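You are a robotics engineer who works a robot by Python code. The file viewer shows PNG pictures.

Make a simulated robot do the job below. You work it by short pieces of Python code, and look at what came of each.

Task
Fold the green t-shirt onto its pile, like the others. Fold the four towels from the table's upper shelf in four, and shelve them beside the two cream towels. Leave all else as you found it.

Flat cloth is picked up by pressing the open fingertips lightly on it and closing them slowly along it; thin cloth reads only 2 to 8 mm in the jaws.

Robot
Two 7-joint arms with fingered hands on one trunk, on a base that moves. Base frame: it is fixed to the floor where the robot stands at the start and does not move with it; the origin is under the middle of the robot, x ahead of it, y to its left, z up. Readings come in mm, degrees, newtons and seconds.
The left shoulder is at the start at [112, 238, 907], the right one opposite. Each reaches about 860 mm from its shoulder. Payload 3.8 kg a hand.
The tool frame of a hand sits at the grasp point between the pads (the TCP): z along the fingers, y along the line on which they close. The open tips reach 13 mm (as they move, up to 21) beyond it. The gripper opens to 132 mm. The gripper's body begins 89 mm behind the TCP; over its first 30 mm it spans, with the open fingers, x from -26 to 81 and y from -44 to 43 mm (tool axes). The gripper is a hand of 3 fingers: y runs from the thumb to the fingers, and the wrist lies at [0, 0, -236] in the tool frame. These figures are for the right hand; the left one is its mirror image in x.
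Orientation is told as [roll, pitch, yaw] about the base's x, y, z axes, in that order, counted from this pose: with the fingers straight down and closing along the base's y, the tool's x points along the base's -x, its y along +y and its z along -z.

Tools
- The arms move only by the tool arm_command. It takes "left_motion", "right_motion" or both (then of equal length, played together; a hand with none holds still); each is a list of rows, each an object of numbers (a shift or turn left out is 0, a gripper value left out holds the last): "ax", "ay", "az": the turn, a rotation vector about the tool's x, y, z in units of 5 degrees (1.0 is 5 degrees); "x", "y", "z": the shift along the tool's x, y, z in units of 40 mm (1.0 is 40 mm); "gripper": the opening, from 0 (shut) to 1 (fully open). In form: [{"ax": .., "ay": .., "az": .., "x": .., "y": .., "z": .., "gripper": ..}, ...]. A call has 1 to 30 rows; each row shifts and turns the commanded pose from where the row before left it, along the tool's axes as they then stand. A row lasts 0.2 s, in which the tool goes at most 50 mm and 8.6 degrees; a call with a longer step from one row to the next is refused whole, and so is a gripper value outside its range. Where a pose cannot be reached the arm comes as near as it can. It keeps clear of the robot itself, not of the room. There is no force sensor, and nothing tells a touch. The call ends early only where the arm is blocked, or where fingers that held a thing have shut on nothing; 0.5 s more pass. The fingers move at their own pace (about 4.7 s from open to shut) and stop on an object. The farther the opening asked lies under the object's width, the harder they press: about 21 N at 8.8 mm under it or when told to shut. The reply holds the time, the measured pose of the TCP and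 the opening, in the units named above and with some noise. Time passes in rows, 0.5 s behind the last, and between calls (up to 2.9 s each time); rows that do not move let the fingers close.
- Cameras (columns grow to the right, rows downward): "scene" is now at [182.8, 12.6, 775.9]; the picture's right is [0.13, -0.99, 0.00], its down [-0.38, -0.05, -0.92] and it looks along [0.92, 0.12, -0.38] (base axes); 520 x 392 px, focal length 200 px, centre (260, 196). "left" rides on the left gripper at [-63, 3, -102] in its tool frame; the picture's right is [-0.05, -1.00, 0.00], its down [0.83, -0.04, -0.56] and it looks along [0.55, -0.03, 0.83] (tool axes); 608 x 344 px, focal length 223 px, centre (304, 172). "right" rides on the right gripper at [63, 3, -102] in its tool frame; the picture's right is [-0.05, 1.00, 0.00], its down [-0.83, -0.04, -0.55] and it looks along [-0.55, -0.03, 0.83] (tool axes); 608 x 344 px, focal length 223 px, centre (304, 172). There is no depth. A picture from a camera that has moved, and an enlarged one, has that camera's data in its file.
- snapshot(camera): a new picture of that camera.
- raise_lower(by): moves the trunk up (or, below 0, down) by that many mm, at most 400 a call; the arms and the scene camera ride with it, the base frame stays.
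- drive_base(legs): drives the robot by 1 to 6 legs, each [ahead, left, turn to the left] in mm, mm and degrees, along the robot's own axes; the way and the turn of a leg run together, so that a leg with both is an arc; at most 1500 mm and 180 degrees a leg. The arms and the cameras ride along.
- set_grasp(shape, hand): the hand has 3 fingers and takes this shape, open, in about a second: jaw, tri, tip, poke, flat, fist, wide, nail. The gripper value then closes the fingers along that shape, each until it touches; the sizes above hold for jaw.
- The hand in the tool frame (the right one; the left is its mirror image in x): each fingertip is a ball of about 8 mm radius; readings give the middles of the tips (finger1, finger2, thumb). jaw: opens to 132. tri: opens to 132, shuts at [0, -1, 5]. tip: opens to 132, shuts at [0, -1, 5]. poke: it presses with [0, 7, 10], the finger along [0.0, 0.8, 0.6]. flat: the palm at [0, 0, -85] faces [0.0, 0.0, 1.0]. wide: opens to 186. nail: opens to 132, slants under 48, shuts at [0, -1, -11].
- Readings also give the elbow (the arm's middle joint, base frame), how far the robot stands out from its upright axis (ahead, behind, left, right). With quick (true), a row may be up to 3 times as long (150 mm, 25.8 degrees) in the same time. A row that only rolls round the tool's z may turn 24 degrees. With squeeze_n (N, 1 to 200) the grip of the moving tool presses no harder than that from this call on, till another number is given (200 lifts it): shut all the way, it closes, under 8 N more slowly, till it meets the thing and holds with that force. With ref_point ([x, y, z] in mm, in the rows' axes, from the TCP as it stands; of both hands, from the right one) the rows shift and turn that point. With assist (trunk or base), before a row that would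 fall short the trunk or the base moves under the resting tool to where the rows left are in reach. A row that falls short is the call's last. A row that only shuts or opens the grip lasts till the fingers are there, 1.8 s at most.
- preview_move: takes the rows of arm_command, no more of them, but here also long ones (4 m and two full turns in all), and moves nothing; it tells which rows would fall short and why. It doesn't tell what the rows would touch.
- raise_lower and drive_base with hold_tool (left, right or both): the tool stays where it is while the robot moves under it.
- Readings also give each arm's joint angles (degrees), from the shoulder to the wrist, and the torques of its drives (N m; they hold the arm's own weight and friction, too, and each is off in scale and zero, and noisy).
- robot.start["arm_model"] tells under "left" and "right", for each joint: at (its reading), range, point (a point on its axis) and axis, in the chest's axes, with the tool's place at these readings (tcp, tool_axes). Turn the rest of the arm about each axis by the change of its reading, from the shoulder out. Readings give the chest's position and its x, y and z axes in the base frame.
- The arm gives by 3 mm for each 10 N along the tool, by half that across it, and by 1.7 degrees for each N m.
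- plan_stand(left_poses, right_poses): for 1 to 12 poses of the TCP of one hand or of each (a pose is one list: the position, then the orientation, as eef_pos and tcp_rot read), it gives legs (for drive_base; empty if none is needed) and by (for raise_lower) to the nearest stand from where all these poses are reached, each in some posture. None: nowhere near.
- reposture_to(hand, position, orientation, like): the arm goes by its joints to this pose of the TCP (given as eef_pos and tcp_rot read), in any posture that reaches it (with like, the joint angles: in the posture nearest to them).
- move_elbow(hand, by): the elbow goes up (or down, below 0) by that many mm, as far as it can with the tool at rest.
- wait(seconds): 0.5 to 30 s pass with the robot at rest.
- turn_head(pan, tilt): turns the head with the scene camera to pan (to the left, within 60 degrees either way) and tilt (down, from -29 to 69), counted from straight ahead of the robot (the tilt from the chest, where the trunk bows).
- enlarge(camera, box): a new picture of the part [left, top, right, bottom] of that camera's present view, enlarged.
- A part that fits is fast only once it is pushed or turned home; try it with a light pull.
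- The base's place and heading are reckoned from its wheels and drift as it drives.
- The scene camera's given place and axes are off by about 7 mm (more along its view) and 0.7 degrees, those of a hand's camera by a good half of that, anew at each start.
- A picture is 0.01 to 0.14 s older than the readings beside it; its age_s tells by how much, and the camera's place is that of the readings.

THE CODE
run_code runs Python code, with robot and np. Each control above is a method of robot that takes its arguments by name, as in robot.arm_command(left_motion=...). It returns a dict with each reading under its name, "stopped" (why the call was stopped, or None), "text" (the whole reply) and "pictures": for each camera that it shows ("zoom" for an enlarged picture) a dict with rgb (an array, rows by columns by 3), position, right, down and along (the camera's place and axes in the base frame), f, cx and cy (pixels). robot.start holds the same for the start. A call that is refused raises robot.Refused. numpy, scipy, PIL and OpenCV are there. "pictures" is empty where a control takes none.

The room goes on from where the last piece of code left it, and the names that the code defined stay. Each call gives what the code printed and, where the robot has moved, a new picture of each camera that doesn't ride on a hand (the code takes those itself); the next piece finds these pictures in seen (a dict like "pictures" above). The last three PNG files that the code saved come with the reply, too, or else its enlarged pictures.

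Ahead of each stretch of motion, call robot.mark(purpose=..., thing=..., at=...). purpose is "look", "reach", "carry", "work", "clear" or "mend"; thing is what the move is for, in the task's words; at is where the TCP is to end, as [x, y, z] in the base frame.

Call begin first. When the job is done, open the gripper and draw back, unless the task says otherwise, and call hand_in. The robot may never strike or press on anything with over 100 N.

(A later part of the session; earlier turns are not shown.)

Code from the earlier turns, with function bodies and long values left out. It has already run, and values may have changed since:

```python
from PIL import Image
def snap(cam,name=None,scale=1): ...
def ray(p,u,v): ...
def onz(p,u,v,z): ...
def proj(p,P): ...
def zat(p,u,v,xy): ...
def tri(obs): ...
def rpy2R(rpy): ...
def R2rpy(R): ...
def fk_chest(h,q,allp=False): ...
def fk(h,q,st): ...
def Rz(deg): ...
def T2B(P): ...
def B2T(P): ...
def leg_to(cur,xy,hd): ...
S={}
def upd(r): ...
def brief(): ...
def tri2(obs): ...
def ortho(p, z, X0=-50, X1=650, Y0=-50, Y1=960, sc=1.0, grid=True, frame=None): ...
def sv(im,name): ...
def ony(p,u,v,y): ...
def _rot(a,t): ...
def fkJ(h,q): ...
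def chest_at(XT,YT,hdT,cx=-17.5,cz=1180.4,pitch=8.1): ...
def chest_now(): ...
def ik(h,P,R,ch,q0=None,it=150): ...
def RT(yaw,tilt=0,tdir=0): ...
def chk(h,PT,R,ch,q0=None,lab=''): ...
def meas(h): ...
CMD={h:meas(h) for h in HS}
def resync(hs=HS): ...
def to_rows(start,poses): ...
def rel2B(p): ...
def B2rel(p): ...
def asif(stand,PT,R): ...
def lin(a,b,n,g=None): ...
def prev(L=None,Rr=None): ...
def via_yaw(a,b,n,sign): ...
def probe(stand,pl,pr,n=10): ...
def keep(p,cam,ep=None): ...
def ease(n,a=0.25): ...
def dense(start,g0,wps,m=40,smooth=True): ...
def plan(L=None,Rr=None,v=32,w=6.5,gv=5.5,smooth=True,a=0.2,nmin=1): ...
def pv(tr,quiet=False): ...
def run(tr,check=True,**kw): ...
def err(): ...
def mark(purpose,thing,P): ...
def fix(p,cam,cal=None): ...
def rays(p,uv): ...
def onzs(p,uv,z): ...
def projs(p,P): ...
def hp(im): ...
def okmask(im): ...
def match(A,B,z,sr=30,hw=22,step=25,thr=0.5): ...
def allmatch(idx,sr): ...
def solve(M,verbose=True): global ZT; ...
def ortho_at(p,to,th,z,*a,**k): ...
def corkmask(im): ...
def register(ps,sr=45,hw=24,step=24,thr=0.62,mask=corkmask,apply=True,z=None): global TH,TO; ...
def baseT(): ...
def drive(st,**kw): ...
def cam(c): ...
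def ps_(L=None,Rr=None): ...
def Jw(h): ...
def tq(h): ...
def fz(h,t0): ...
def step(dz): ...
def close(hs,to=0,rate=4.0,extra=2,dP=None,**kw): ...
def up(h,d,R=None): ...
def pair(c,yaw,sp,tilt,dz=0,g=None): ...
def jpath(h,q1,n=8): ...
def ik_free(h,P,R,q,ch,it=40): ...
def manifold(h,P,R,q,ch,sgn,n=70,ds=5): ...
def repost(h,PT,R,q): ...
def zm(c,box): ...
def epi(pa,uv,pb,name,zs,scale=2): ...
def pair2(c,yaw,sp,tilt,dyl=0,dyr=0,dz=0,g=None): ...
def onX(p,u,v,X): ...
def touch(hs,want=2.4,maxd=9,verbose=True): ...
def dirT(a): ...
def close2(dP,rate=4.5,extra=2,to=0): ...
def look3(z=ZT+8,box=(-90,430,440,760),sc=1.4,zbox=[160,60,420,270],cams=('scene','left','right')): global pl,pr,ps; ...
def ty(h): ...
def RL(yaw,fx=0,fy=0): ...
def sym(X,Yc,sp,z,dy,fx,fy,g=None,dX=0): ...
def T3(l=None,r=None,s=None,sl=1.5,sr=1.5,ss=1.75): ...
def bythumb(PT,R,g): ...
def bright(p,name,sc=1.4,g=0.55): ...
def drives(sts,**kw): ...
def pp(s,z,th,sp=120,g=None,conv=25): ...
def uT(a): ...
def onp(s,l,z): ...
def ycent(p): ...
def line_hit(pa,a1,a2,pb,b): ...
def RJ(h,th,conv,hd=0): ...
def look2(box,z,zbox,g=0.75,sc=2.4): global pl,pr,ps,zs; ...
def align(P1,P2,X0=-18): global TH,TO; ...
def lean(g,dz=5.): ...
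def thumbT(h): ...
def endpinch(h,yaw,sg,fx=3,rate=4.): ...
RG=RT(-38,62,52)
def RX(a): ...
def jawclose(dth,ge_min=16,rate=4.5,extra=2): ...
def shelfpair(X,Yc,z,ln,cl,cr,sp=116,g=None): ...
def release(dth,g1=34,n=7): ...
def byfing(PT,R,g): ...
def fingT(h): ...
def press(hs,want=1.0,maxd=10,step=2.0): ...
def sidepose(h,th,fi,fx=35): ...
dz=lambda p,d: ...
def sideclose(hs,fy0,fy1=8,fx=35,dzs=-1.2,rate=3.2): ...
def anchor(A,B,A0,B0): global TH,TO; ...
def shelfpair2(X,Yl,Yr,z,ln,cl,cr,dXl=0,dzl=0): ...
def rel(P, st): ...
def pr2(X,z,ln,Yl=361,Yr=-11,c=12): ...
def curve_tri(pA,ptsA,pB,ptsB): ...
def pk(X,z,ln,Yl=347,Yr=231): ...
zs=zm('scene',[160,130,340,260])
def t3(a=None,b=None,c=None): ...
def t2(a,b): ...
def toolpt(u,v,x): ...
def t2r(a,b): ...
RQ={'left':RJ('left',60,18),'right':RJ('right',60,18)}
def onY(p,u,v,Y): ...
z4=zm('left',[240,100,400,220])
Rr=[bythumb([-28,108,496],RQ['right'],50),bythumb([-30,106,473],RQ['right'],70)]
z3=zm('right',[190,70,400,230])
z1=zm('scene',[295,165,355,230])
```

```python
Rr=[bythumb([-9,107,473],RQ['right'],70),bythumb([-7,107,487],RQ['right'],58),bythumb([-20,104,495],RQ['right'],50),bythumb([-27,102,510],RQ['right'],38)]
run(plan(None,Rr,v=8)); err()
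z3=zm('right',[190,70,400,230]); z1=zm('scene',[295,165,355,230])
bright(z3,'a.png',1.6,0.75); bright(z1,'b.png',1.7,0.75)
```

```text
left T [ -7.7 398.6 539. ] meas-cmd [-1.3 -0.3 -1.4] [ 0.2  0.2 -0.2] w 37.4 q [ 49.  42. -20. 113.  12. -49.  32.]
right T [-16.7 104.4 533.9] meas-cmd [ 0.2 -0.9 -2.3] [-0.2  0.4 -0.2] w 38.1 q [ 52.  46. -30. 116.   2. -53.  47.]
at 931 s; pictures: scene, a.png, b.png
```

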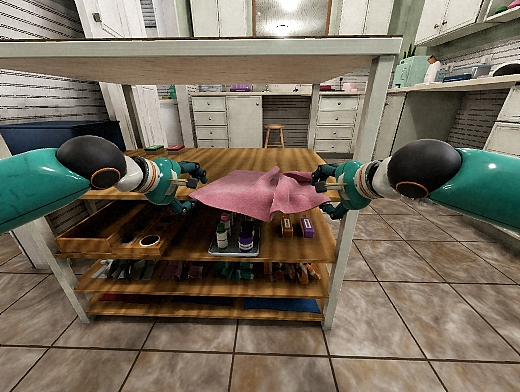

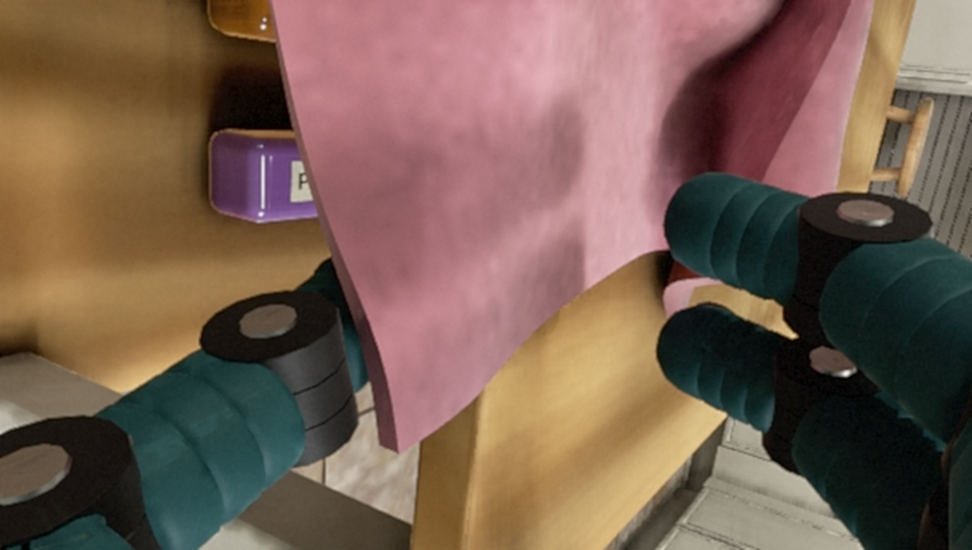

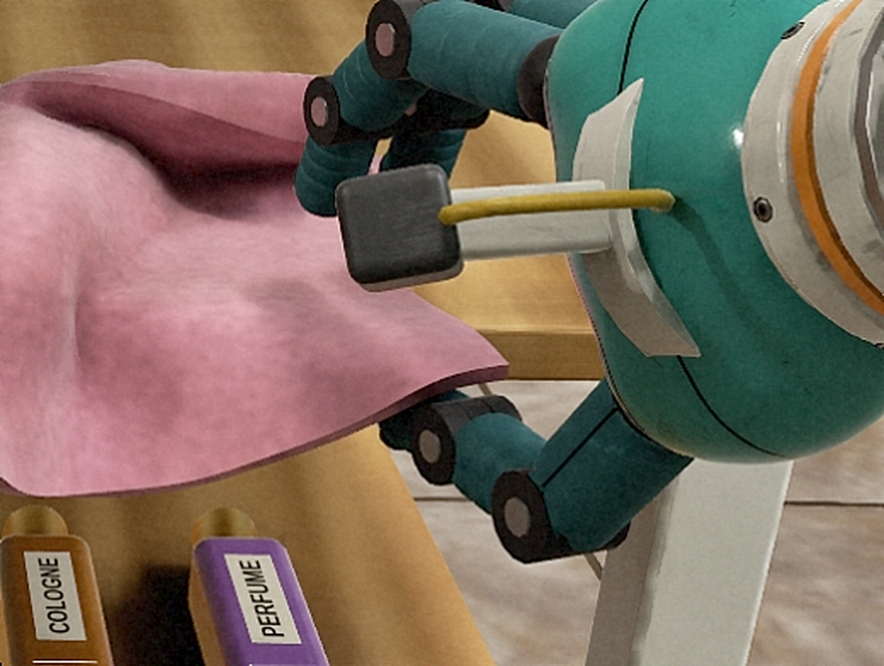

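```python
mark('reach','pink towel',T2B([-18,255,525]))
jawclose({'left':[0,-1,1],'right':[1,2,3]},ge_min=2); err(); print(S['left_fingertips'],S['right_fingertips'])
z3=zm('right',[210,90,400,230]); z4=zm('left',[210,90,400,230])
bright(z3,'a.png',1.5,0.75); bright(z4,'b.png',1.5,0.75)
```

```text
left T [-14.8 399.8 528.6] meas-cmd [-0.3 -0.7  1.9] [-0.1 -0.3 -0.2] w 0.0 q [ 47.  41. -20. 113.  10. -47.  32.]
right T [-24.9 103.8 523. ] meas-cmd [-0.4 -0.7 -0.7] [-0.2  0.1 -0.1] w 0.0 q [ 50.  46. -31. 115.  -0. -51.  49.]
[[-11.9, 7.9, 7.1], [12.3, 9.0, 6.6], [0.8, -6.2, 4.8]] [[11.9, 7.2, 7.0], [-11.9, 8.7, 7.7], [-0.2, -8.1, 4.9]]
at 934 s; pictures: scene, a.png, b.png
```

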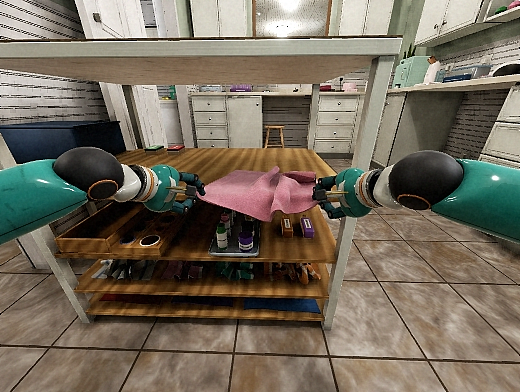

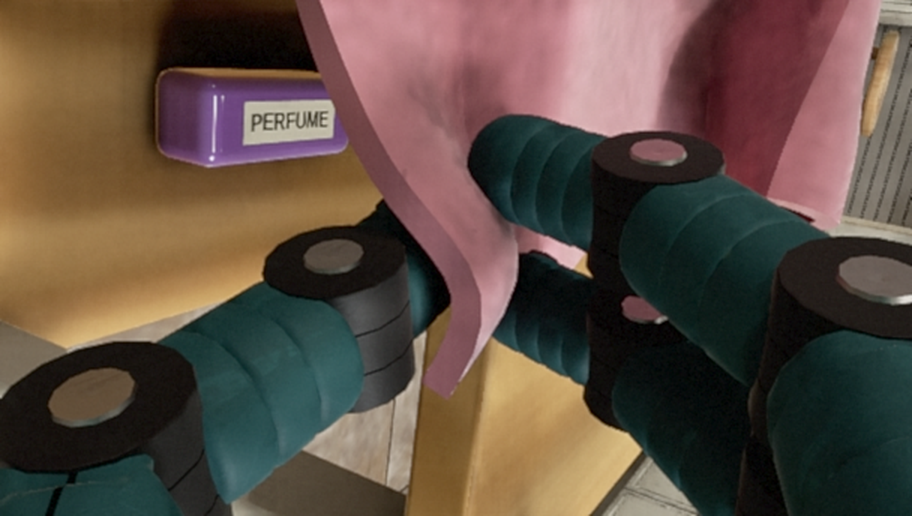

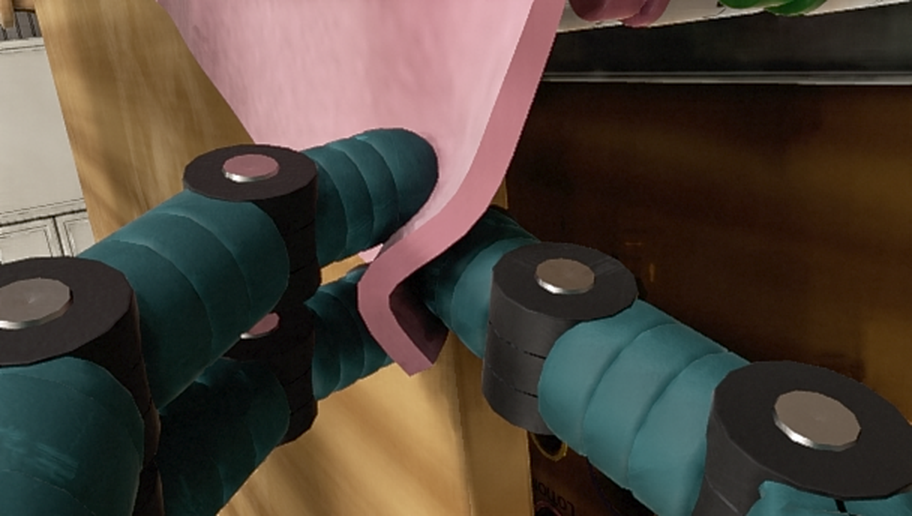

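```python
def pr3(X,z,ln,Yl,Yr,c=12): return (T2B([X,Yl,z]),RJ('left',ln,c),None),(T2B([X,Yr,z]),RJ('right',ln,c),None)
W=[pr3(-28,555,59,403,103,17),pr3(-48,615,55,416,96,14),pr3(-75,730,50,436,86,10)]
mark('carry','pink towel',T2B([-75,260,730]))
run(plan([w[0] for w in W],[w[1] for w in W],v=16)); err()
ps=cam('scene'); pl=cam('left'); pr=cam('right')
bright(ps,'a.png',2,0.75)
im=Image.fromarray(((np.vstack([pl['rgb'],pr['rgb']])/255.)**0.75*255).astype('uint8')); im.resize((im.width*3//2,im.height*3//2),Image.LANCZOS).save('c.png')
```

```text
left T [-75.3 435.2 728.4] meas-cmd [-0.3 -0.8 -1.6] [ 0.3 -0.1 -0.3] w 0.0 q [  66.   51.   -6.  139.   35. -100.   41.]
right T [-74.4  86.2 728.4] meas-cmd [ 0.6  0.2 -1.6] [-0.2  0.2 -0.2] w 0.0 q [  74.   51.  -19.  139.   31. -104.   52.]
at 938 s; pictures: scene, a.png, c.png
```

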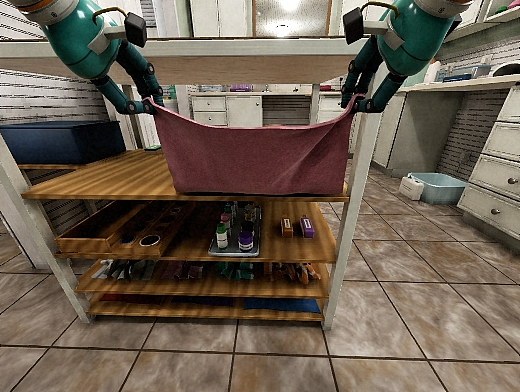

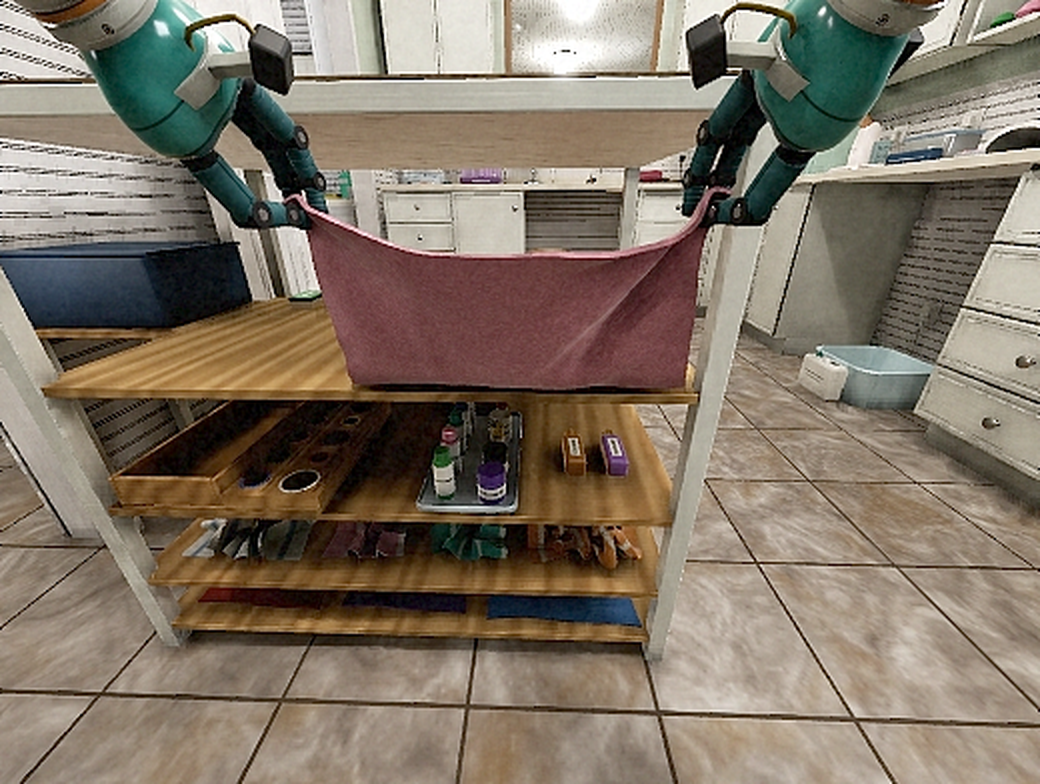

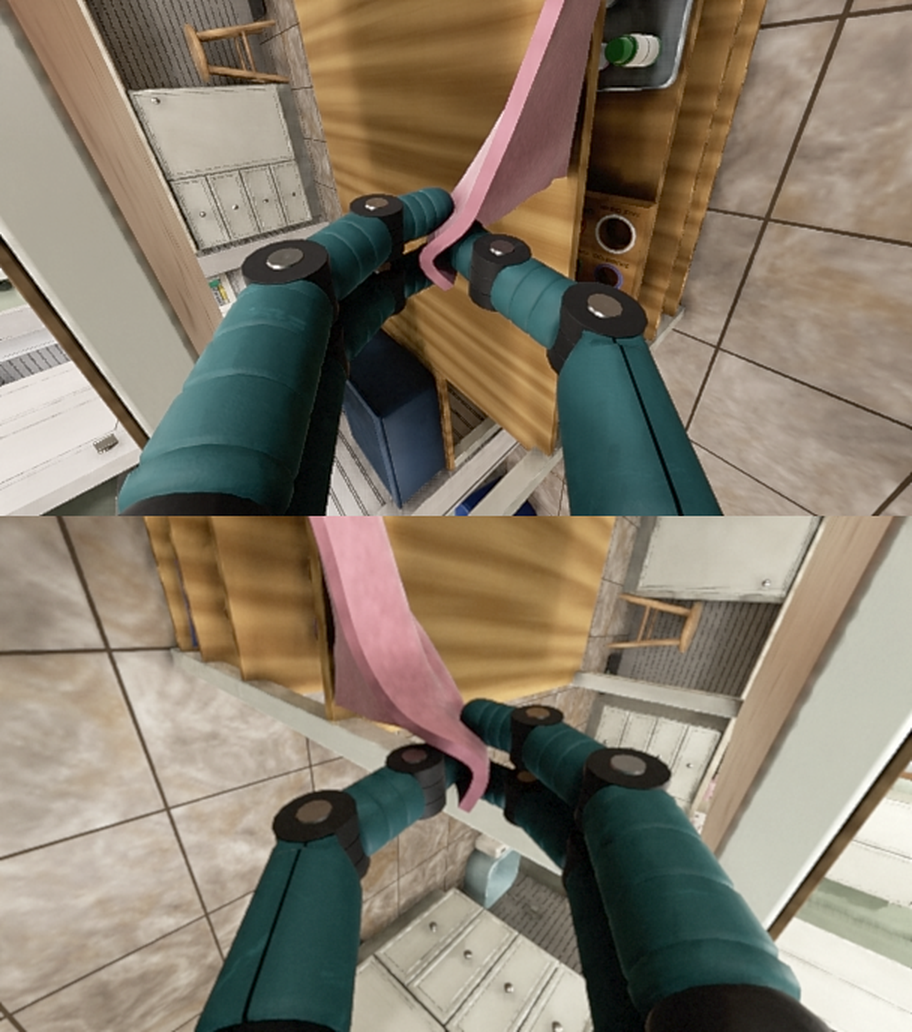

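```python
mark('carry','pink towel',T2B([-75,260,1018]))
r=upd(robot.raise_lower(by=290)); print(r['stopped']); resync(); err()
ps=cam('scene'); pl=cam('left'); pr=cam('right')
bright(ps,'a.png',2,0.75)
im=Image.fromarray(((np.vstack([pl['rgb'],pr['rgb']])/255.)**0.75*255).astype('uint8')); im.resize((im.width*3//2,im.height*3//2),Image.LANCZOS).save('c.png')
```

```text
None
left T [ -75.2  434.9 1016.3] meas-cmd [0. 0. 0.] [0. 0. 0.] w 0.0 q [ 47.  42. -17. 120.  33. -88.  34.]
right T [ -74.1   86.8 1015.5] meas-cmd [0. 0. 0.] [0. 0. 0.] w 0.0 q [ 50.  36. -21. 120.  26. -94.  39.]
at 943 s; pictures: scene, a.png, c.png
```

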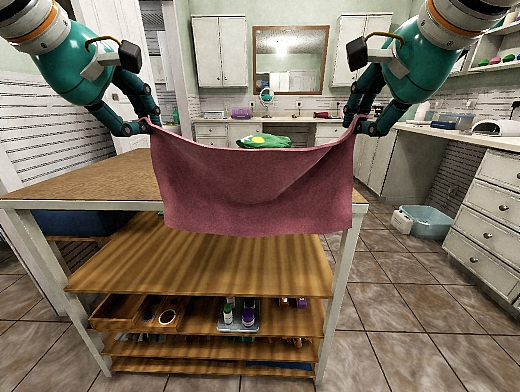

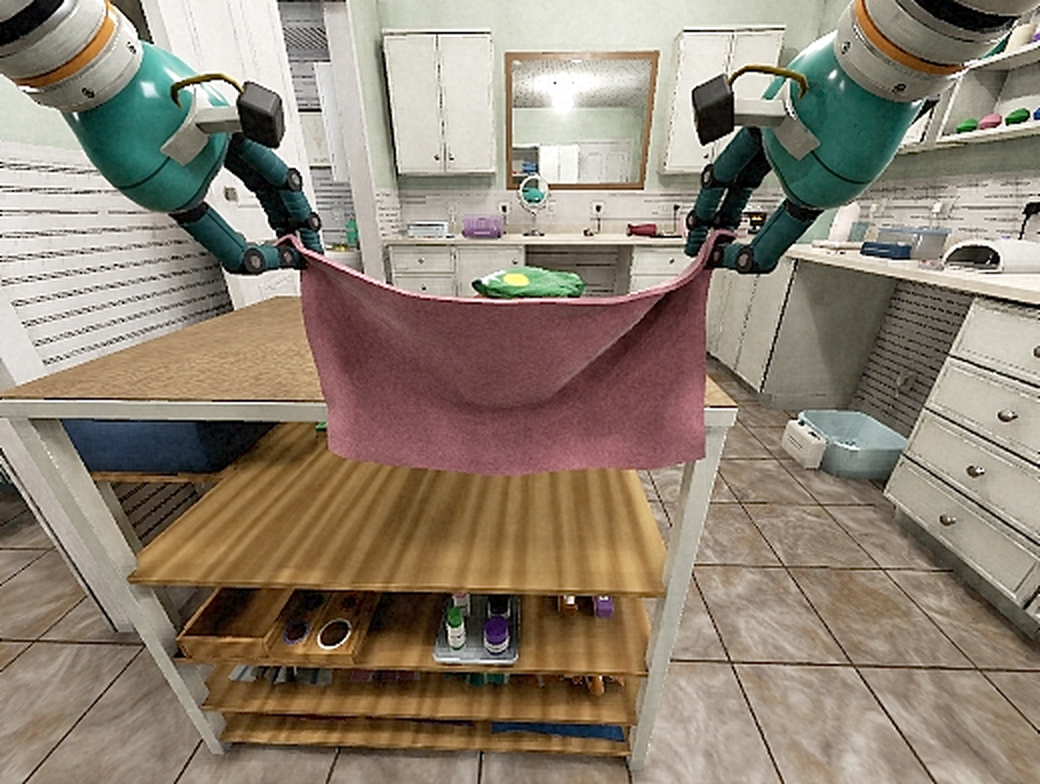

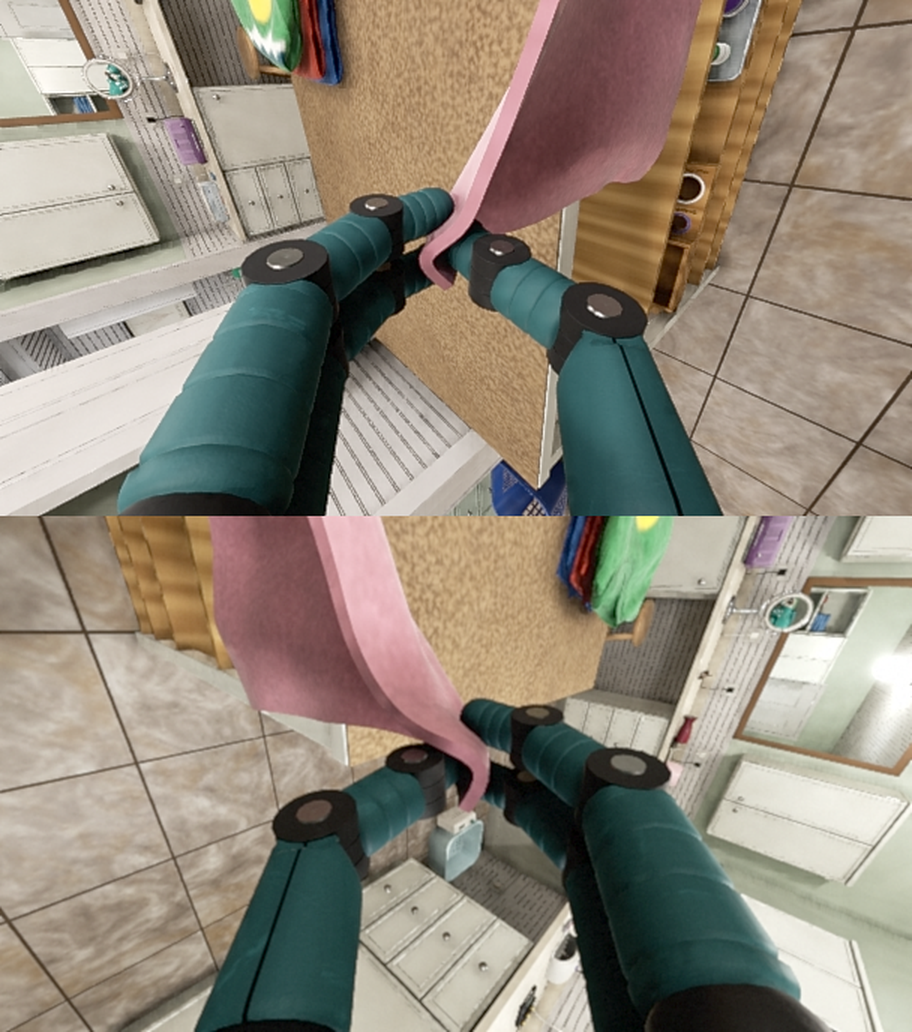

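```python
print('BL',tri2([(ps,331/2,452/2),(pl,640/1.5,180/1.5)])[0].round(),'BR',tri2([(ps,706/2,457/2),(pr,256/1.5,(710-516)/1.5)])[0].round())
print('Bmid',np.round(onX(ps,265,237,-75)),'Tmid',np.round(onX(ps,265,152,-75)))
print('right edge (right cam)',[np.round(B2T(onz(pr,u/1.5,(v-516)/1.5,840))) for u,v in[(350,766),(380,757),(520,712),(594,690)]])
print('front edge (right cam)',[np.round(B2T(onz(pr,u/1.5,(v-516)/1.5,840))) for u,v in[(347,730)]])
print('front edge (left cam)',[np.round(B2T(onz(pl,u/1.5,v/1.5,840))) for u,v in[(562,210),(539,488)]])
print('scene corners',[np.round(B2T(onz(ps,u/2,v/2,840))) for u,v in[(738,408),(5,399)]])
```

```text
BL [-43. 467. 788.] BR [-77.  56. 812.]
Bmid [-75. 235. 785.] Tmid [-75. 237. 971.]
right edge (right cam) [array([-17.,   5., 840.]), array([ 16.,   5., 840.]), array([279.,   5., 840.]), array([592.,   0., 840.])]
front edge (right cam) [array([-17.,  40., 840.])]
front edge (left cam) [array([ -4., 488., 840.]), array([ -9., 897., 840.])]
scene corners [array([-18.,  -4., 840.]), array([-19., 861., 840.])]
at 943 s; pictures: none, as the robot has not moved
```

```python
b=baseT(); st=(-571,250,0)
L=[(T2B(rel([3,357,900],st)),RJ('left',50,12,b[2]),None)]; Rr=[(T2B(rel([3,-10,900],st)),RJ('right',50,12,b[2]),None)]
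print(B2T(L[0][0]),B2T(Rr[0][0]))
mark('work','pink towel',T2B([150,174,890]))
run(plan(L,Rr,v=20))
drive(st); err()
W=[pr3(45,891,50,357,-10),pr3(152,890,50,357,-10)]
run(plan([w[0] for w in W],[w[1] for w in W],v=20)); err()
look2((-80,220,-80,440),843,[150,130,450,330],sc=1.2)
```

```text
[-68.31 349.11 900.  ] [-61.65 -17.83 900.  ]
base [-570.65  248.94    0.04] None head pan, tilt: [0.1, 24.9]
left T [  4.  358.  901.9] meas-cmd [0. 0. 0.] [0. 0. 0.] w 0.0 q [ 42.  30. -31. 111.  14. -77.  39.]
right T [  3.6  -9.8 901.4] meas-cmd [0. 0. 0.] [0. 0. 0.] w 0.0 q [ 30.  45. -15. 112.  32. -66.  25.]
left T [151.4 356.6 890.8] meas-cmd [-0.6 -0.4  0.8] [ 0.1 -0.4  0.2] w 0.0 q [ 59.  23. -30.  71.  21. -58.  28.]
right T [151.3  -9.9 890.4] meas-cmd [-0.7  0.1  0.4] [-0.2  0.1  0.2] w 0.0 q [ 52.  36. -20.  73.  37. -53.  10.]
at 949 s; pictures: scene, a.png, b.png, c.png
```

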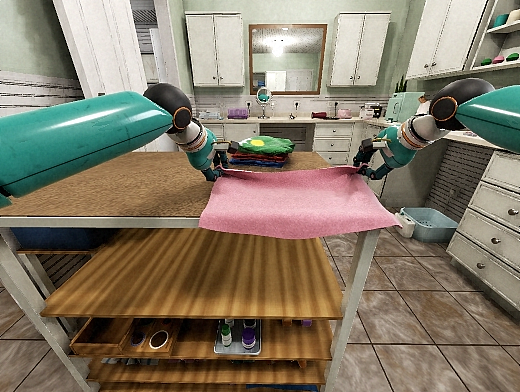

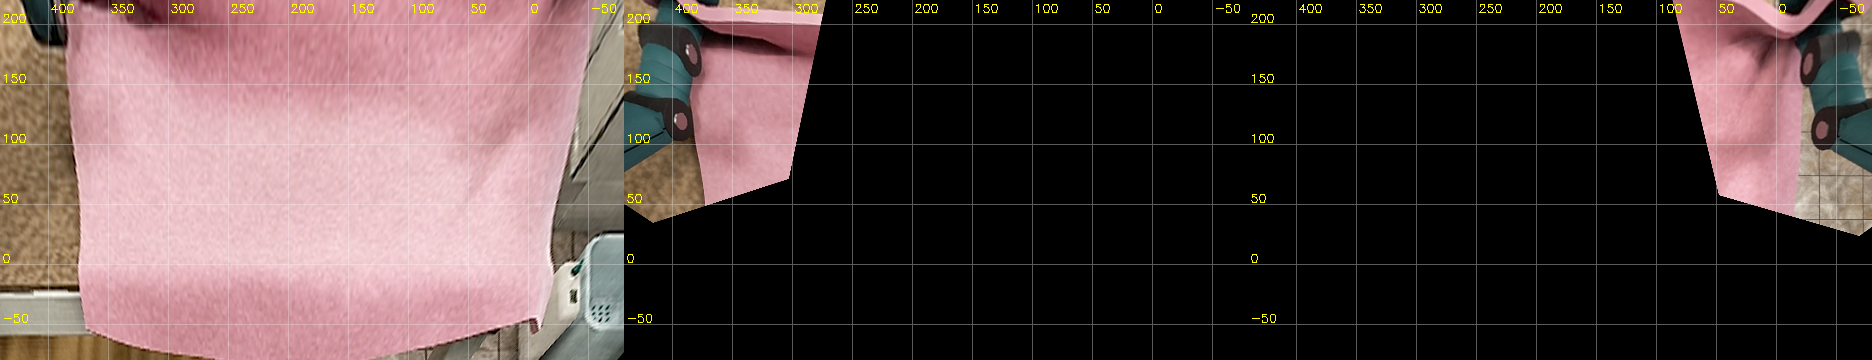

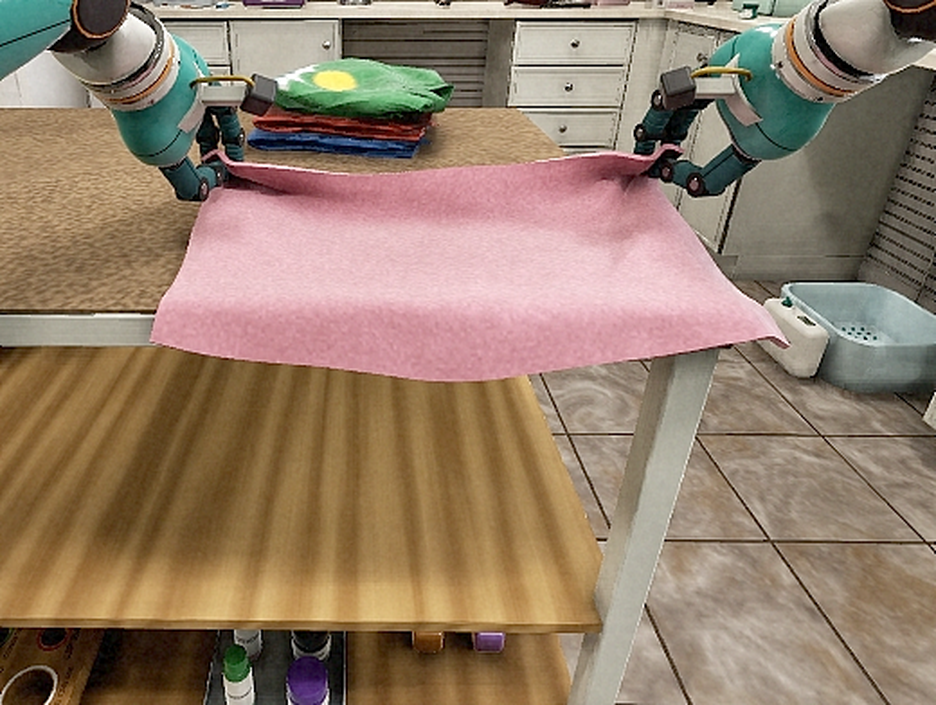

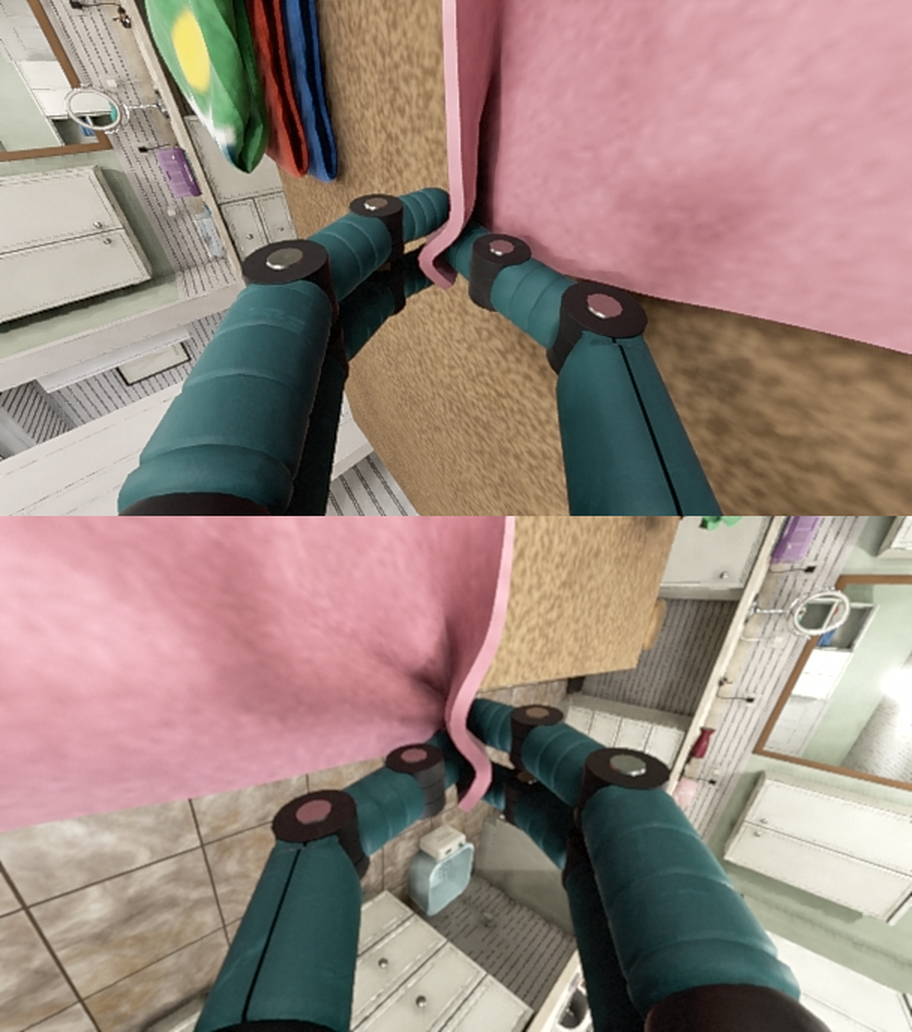

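```python
W=[pr3(158,891,50,357,-10),pr3(141,915,50,357,-10),pr3(100,932,48,357,-10),pr3(25,910,42,357,-10)]
mark('work','pink towel',T2B([25,174,910]))
run(plan([w[0] for w in W],[w[1] for w in W],v=20)); err()
look2((-80,160,-80,440),838,[150,130,450,330],sc=1.2)
```

```text
left T [ 24.8 357.2 910.3] meas-cmd [-0.2  0.2  0.3] [ 0.1 -0.  -0.1] w 0.0 q [ 50.  29. -30. 103.  24. -83.  36.]
right T [ 24.4 -10.5 910.5] meas-cmd [-0.6 -0.5  0.5] [ 0.1 -0.2 -0.4] w 0.0 q [ 39.  45. -17. 105.  38. -74.  24.]
at 952 s; pictures: scene, a.png, b.png, c.png
```

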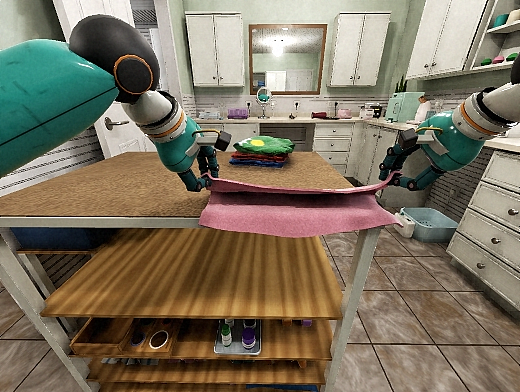

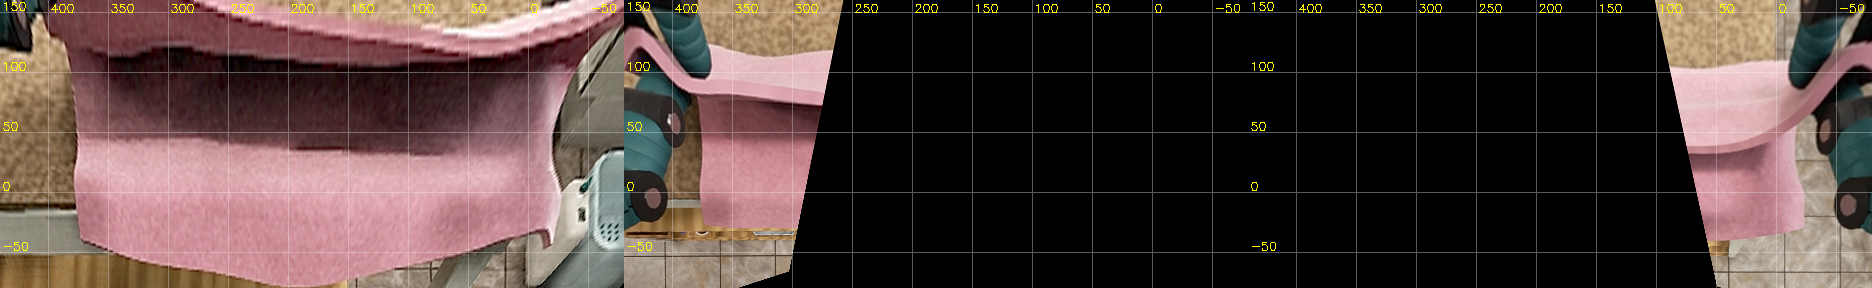

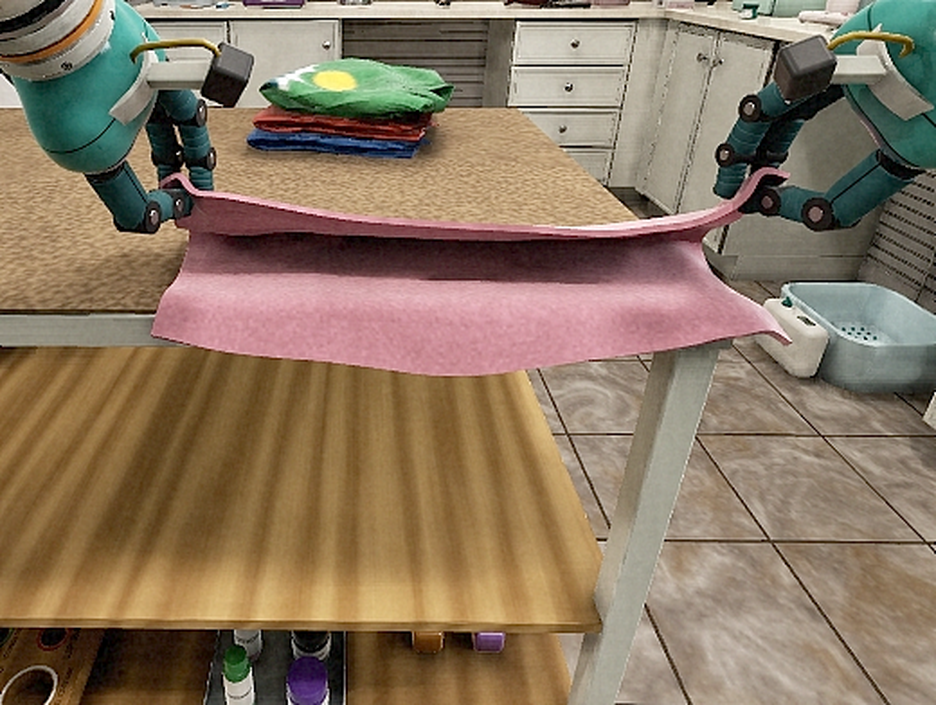

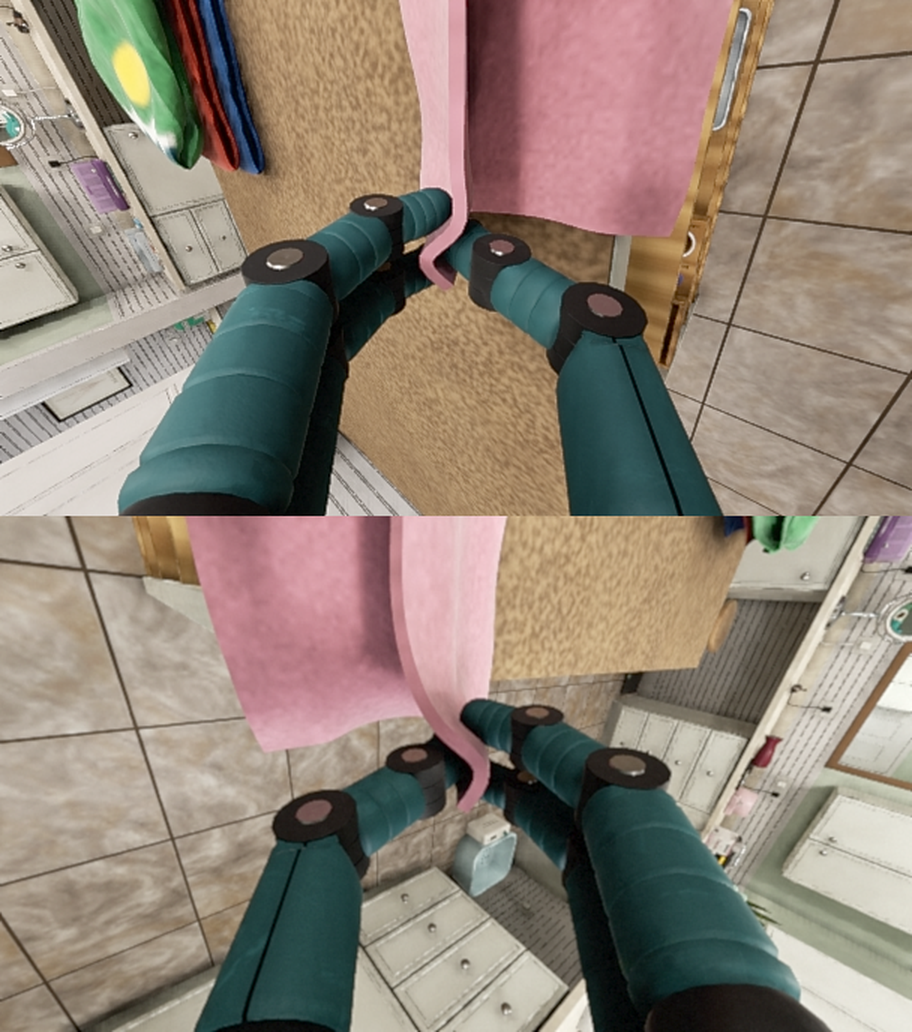

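```python
print('L low',tri2([(zs,152/1.8,336/1.8),(pl,670/1.5,236/1.5)])[0].round(),'R low',tri2([(zs,791/1.8,341/1.8),(pr,264/1.5,(751-516)/1.5)])[0].round())
L=[(T2B([3,356,891]),RJ('left',41,12),None),(T2B([-13,356,865]),RJ('left',40,12),None)]
Rr=[(T2B([6,-11,890]),RJ('right',42,12),None),(T2B([-8,-11,863]),RJ('right',42,12),None)]
mark('work','pink towel',T2B([-10,172,864]))
run(plan(L,Rr,v=13)); err()
mark('clear','pink towel',T2B([-120,495,915]))
release({'left':[-2,0,-1],'right':[-2,0,-2]},g1=24,n=5)
tl=thumbT('left'); tr_=thumbT('right'); print(tl,tr_)
RLh=CMD['left'][1]; RRh=CMD['right'][1]
L=[bythumb(tl+[-3,18,-1],RLh,30),bythumb(tl+[-14,50,3],RLh,36),(T2B([-75,455,895]),RJ('left',50,18),50),(T2B([-110,490,912]),RJ('left',55,22),58)]
Rr=[bythumb(tr_+[-3,-18,-2],RRh,30),bythumb(tr_+[-10,-46,1],RRh,38),bythumb([-14,-70,851],RT(-55,52,35),50),bythumb([8,-66,848],RT(-33,60,57),60)]
run(plan(L,Rr,v=20)); err()
look2((-80,160,-80,440),846,[150,130,450,330],sc=1.2)
```

```text
L low [-25. 377. 828.] R low [-29. -28. 830.]
left T [-13.  356.2 865.7] meas-cmd [-0.   0.2  0.7] [-0.  -0.1  0. ] w 0.0 q [ 44.  29. -32. 108.  20. -83.  38.]
right T [ -8.9 -11.4 863.2] meas-cmd [-0.9 -0.4  0.2] [ 0.1 -0.2 -0.3] w 0.0 q [ 31.  45. -18. 109.  34. -70.  25.]
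[-19.23 356.9  855.15] [-13.92 -11.83 852.01]
left T [-110.4  489.4  912.3] meas-cmd [-0.4 -0.6  0.3] [ 0.2 -0.1 -0.2] w 57.5 q [ 11.  56. -11. 134.  34. -56.  27.]
right T [ 16.4 -52.4 883.8] meas-cmd [-0.4  0.2  0. ] [-0.1  0.1  0.1] w 59.5 q [ 35.  49.  -7.  73. 101. -64. -65.]
at 958 s; pictures: scene, a.png, b.png, c.png
```

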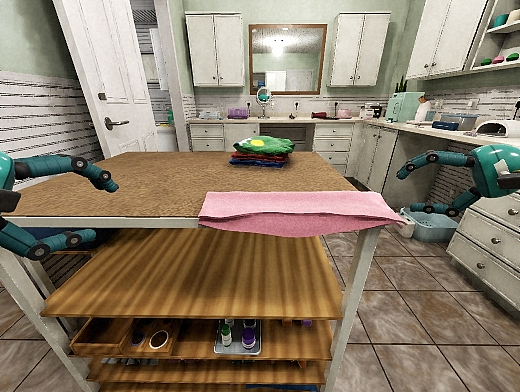

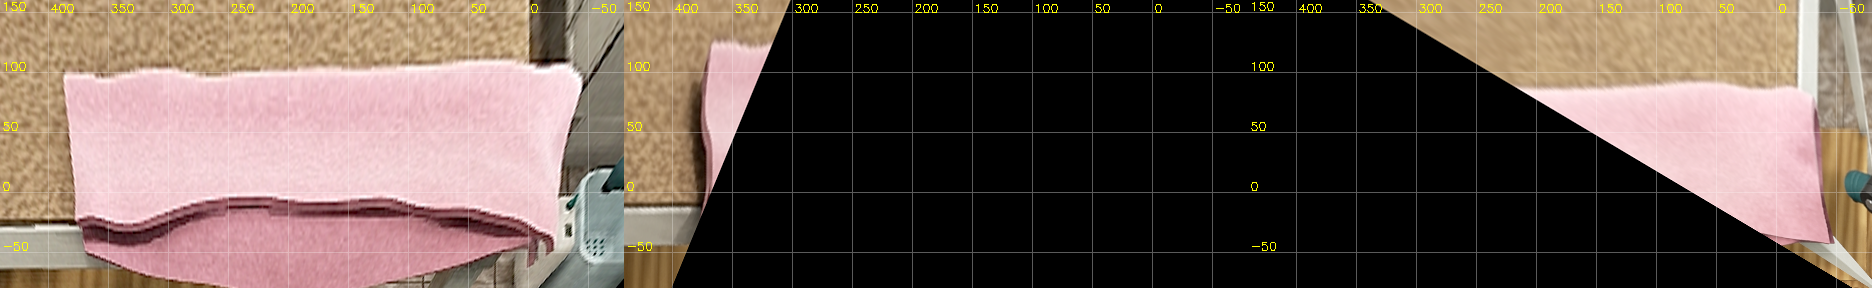

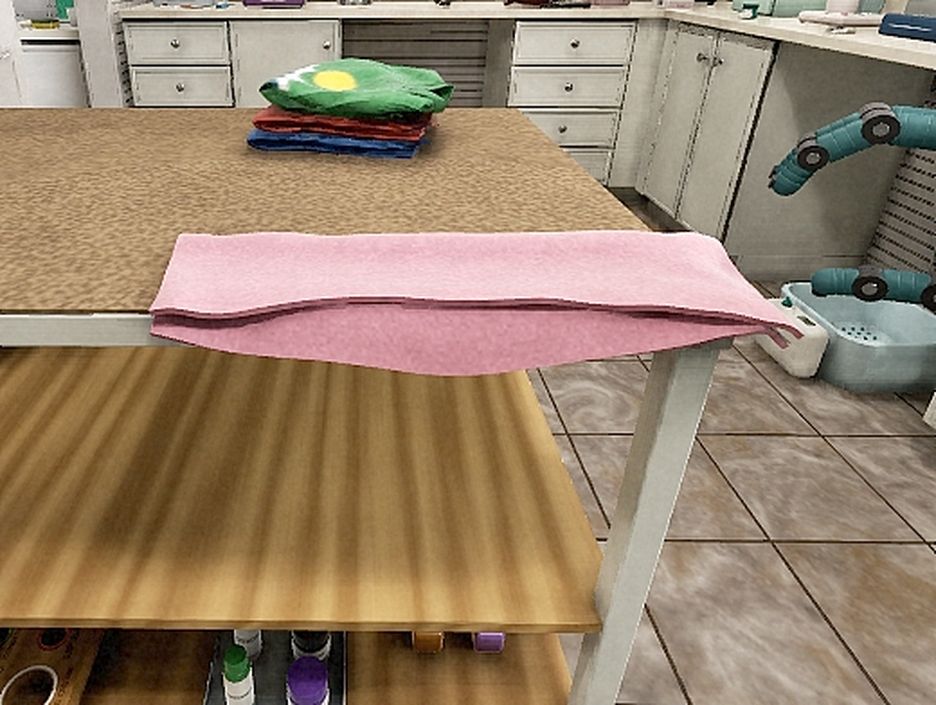

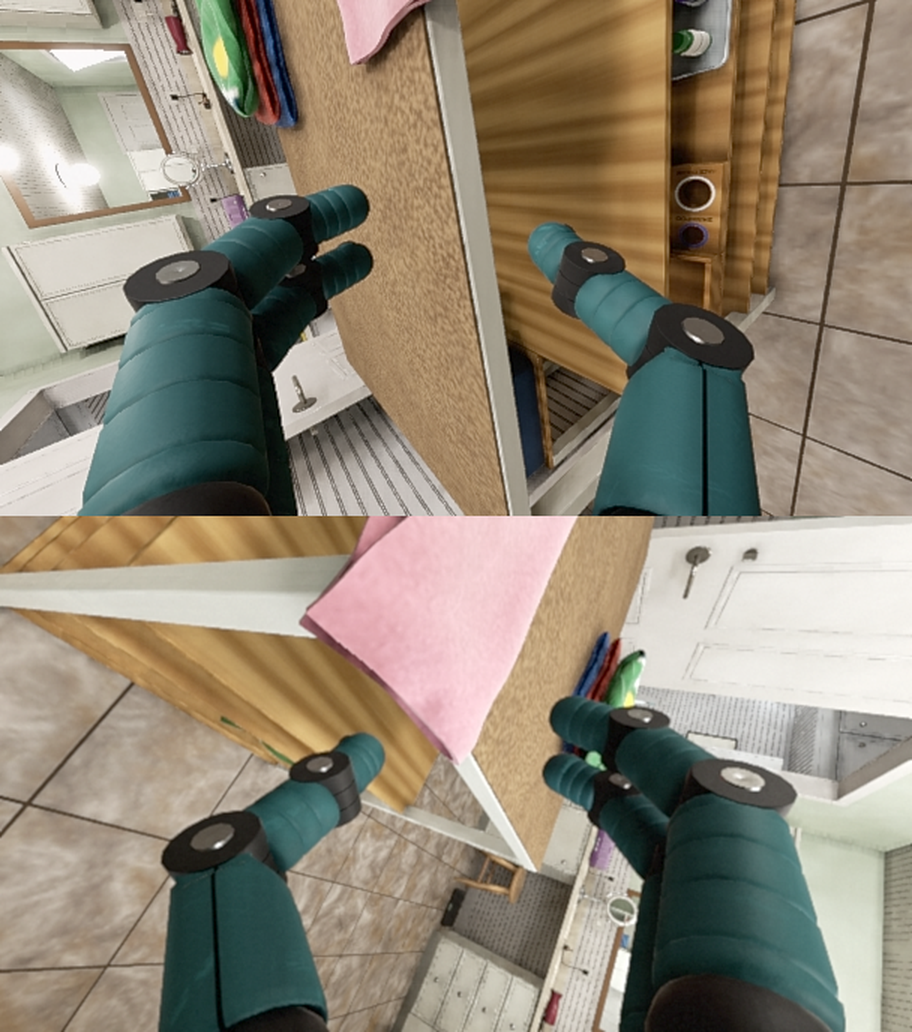

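```python
print('side edge',[np.round(B2T(onz(pr,u/1.5,(v-516)/1.5,z))) for u,v,z in[(301,622,824),(380,690,830),(455,762,843)]])
Rr=[bythumb([4,-58,818],RG,62),bythumb([17,-22,809],RG,62),bythumb([21,-13,824],RG,56)]
mark('reach','pink towel',Rr[-1][0])
run(plan(None,Rr,v=12)); err()
pr=cam('right'); z2=zm('scene',[320,160,440,250])
bright(pr,'b.png',1.6,0.8); bright(z2,'a.png',1.6,0.8)
```

```text
side edge [array([-31., -36., 824.]), array([ 11., -32., 830.]), array([ 79., -30., 843.])]
left T [-110.3  489.4  912.3] meas-cmd [-0.3 -0.6  0.3] [ 0.2 -0.1 -0.1] w 57.5 q [ 11.  56. -11. 134.  34. -56.  27.]
right T [ 28.4  -1.9 859.2] meas-cmd [-0.6 -0.2  0.7] [-0.3  0.2  0. ] w 55.8 q [ 35.  44. -11.  75.  97. -56. -62.]
at 960 s; pictures: scene, b.png, a.png
```

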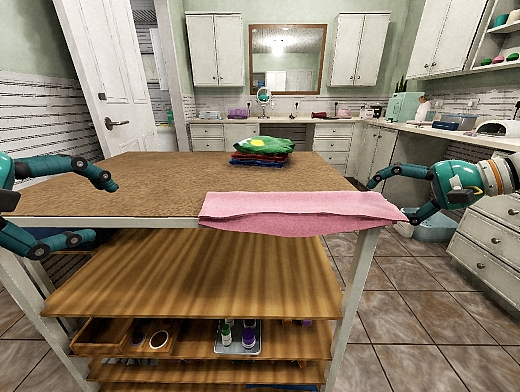

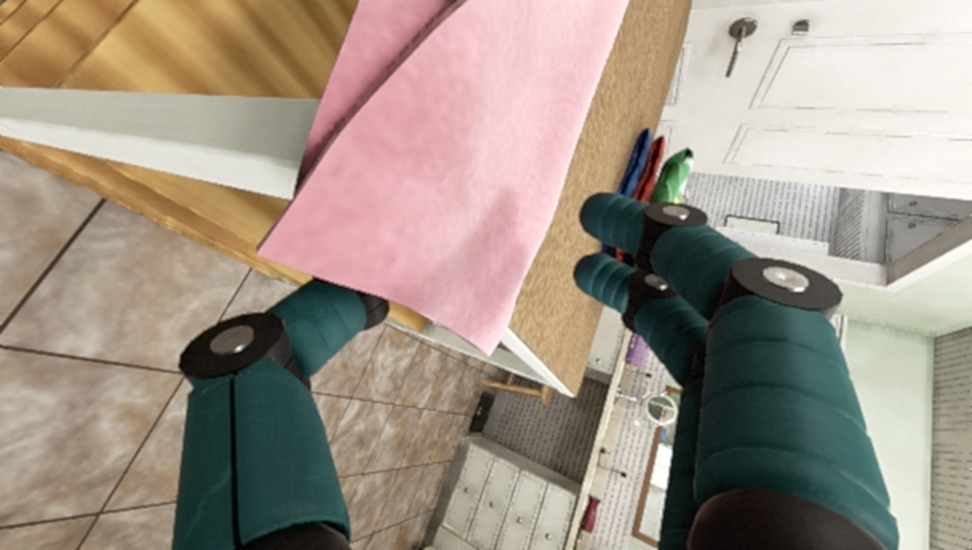

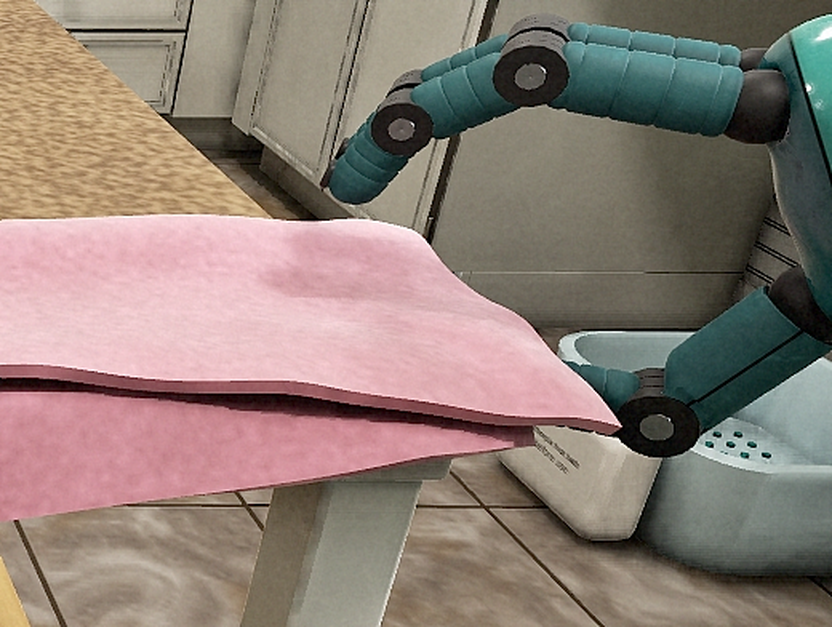

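```python
z2=zm('scene',[370,195,420,233]); z3=zm('right',[140,80,330,230])
bright(z2,'a.png',1.8,0.7); bright(z3,'b.png',1.6,0.8)
```

```text
at 960 s; pictures: a.png, b.png
```

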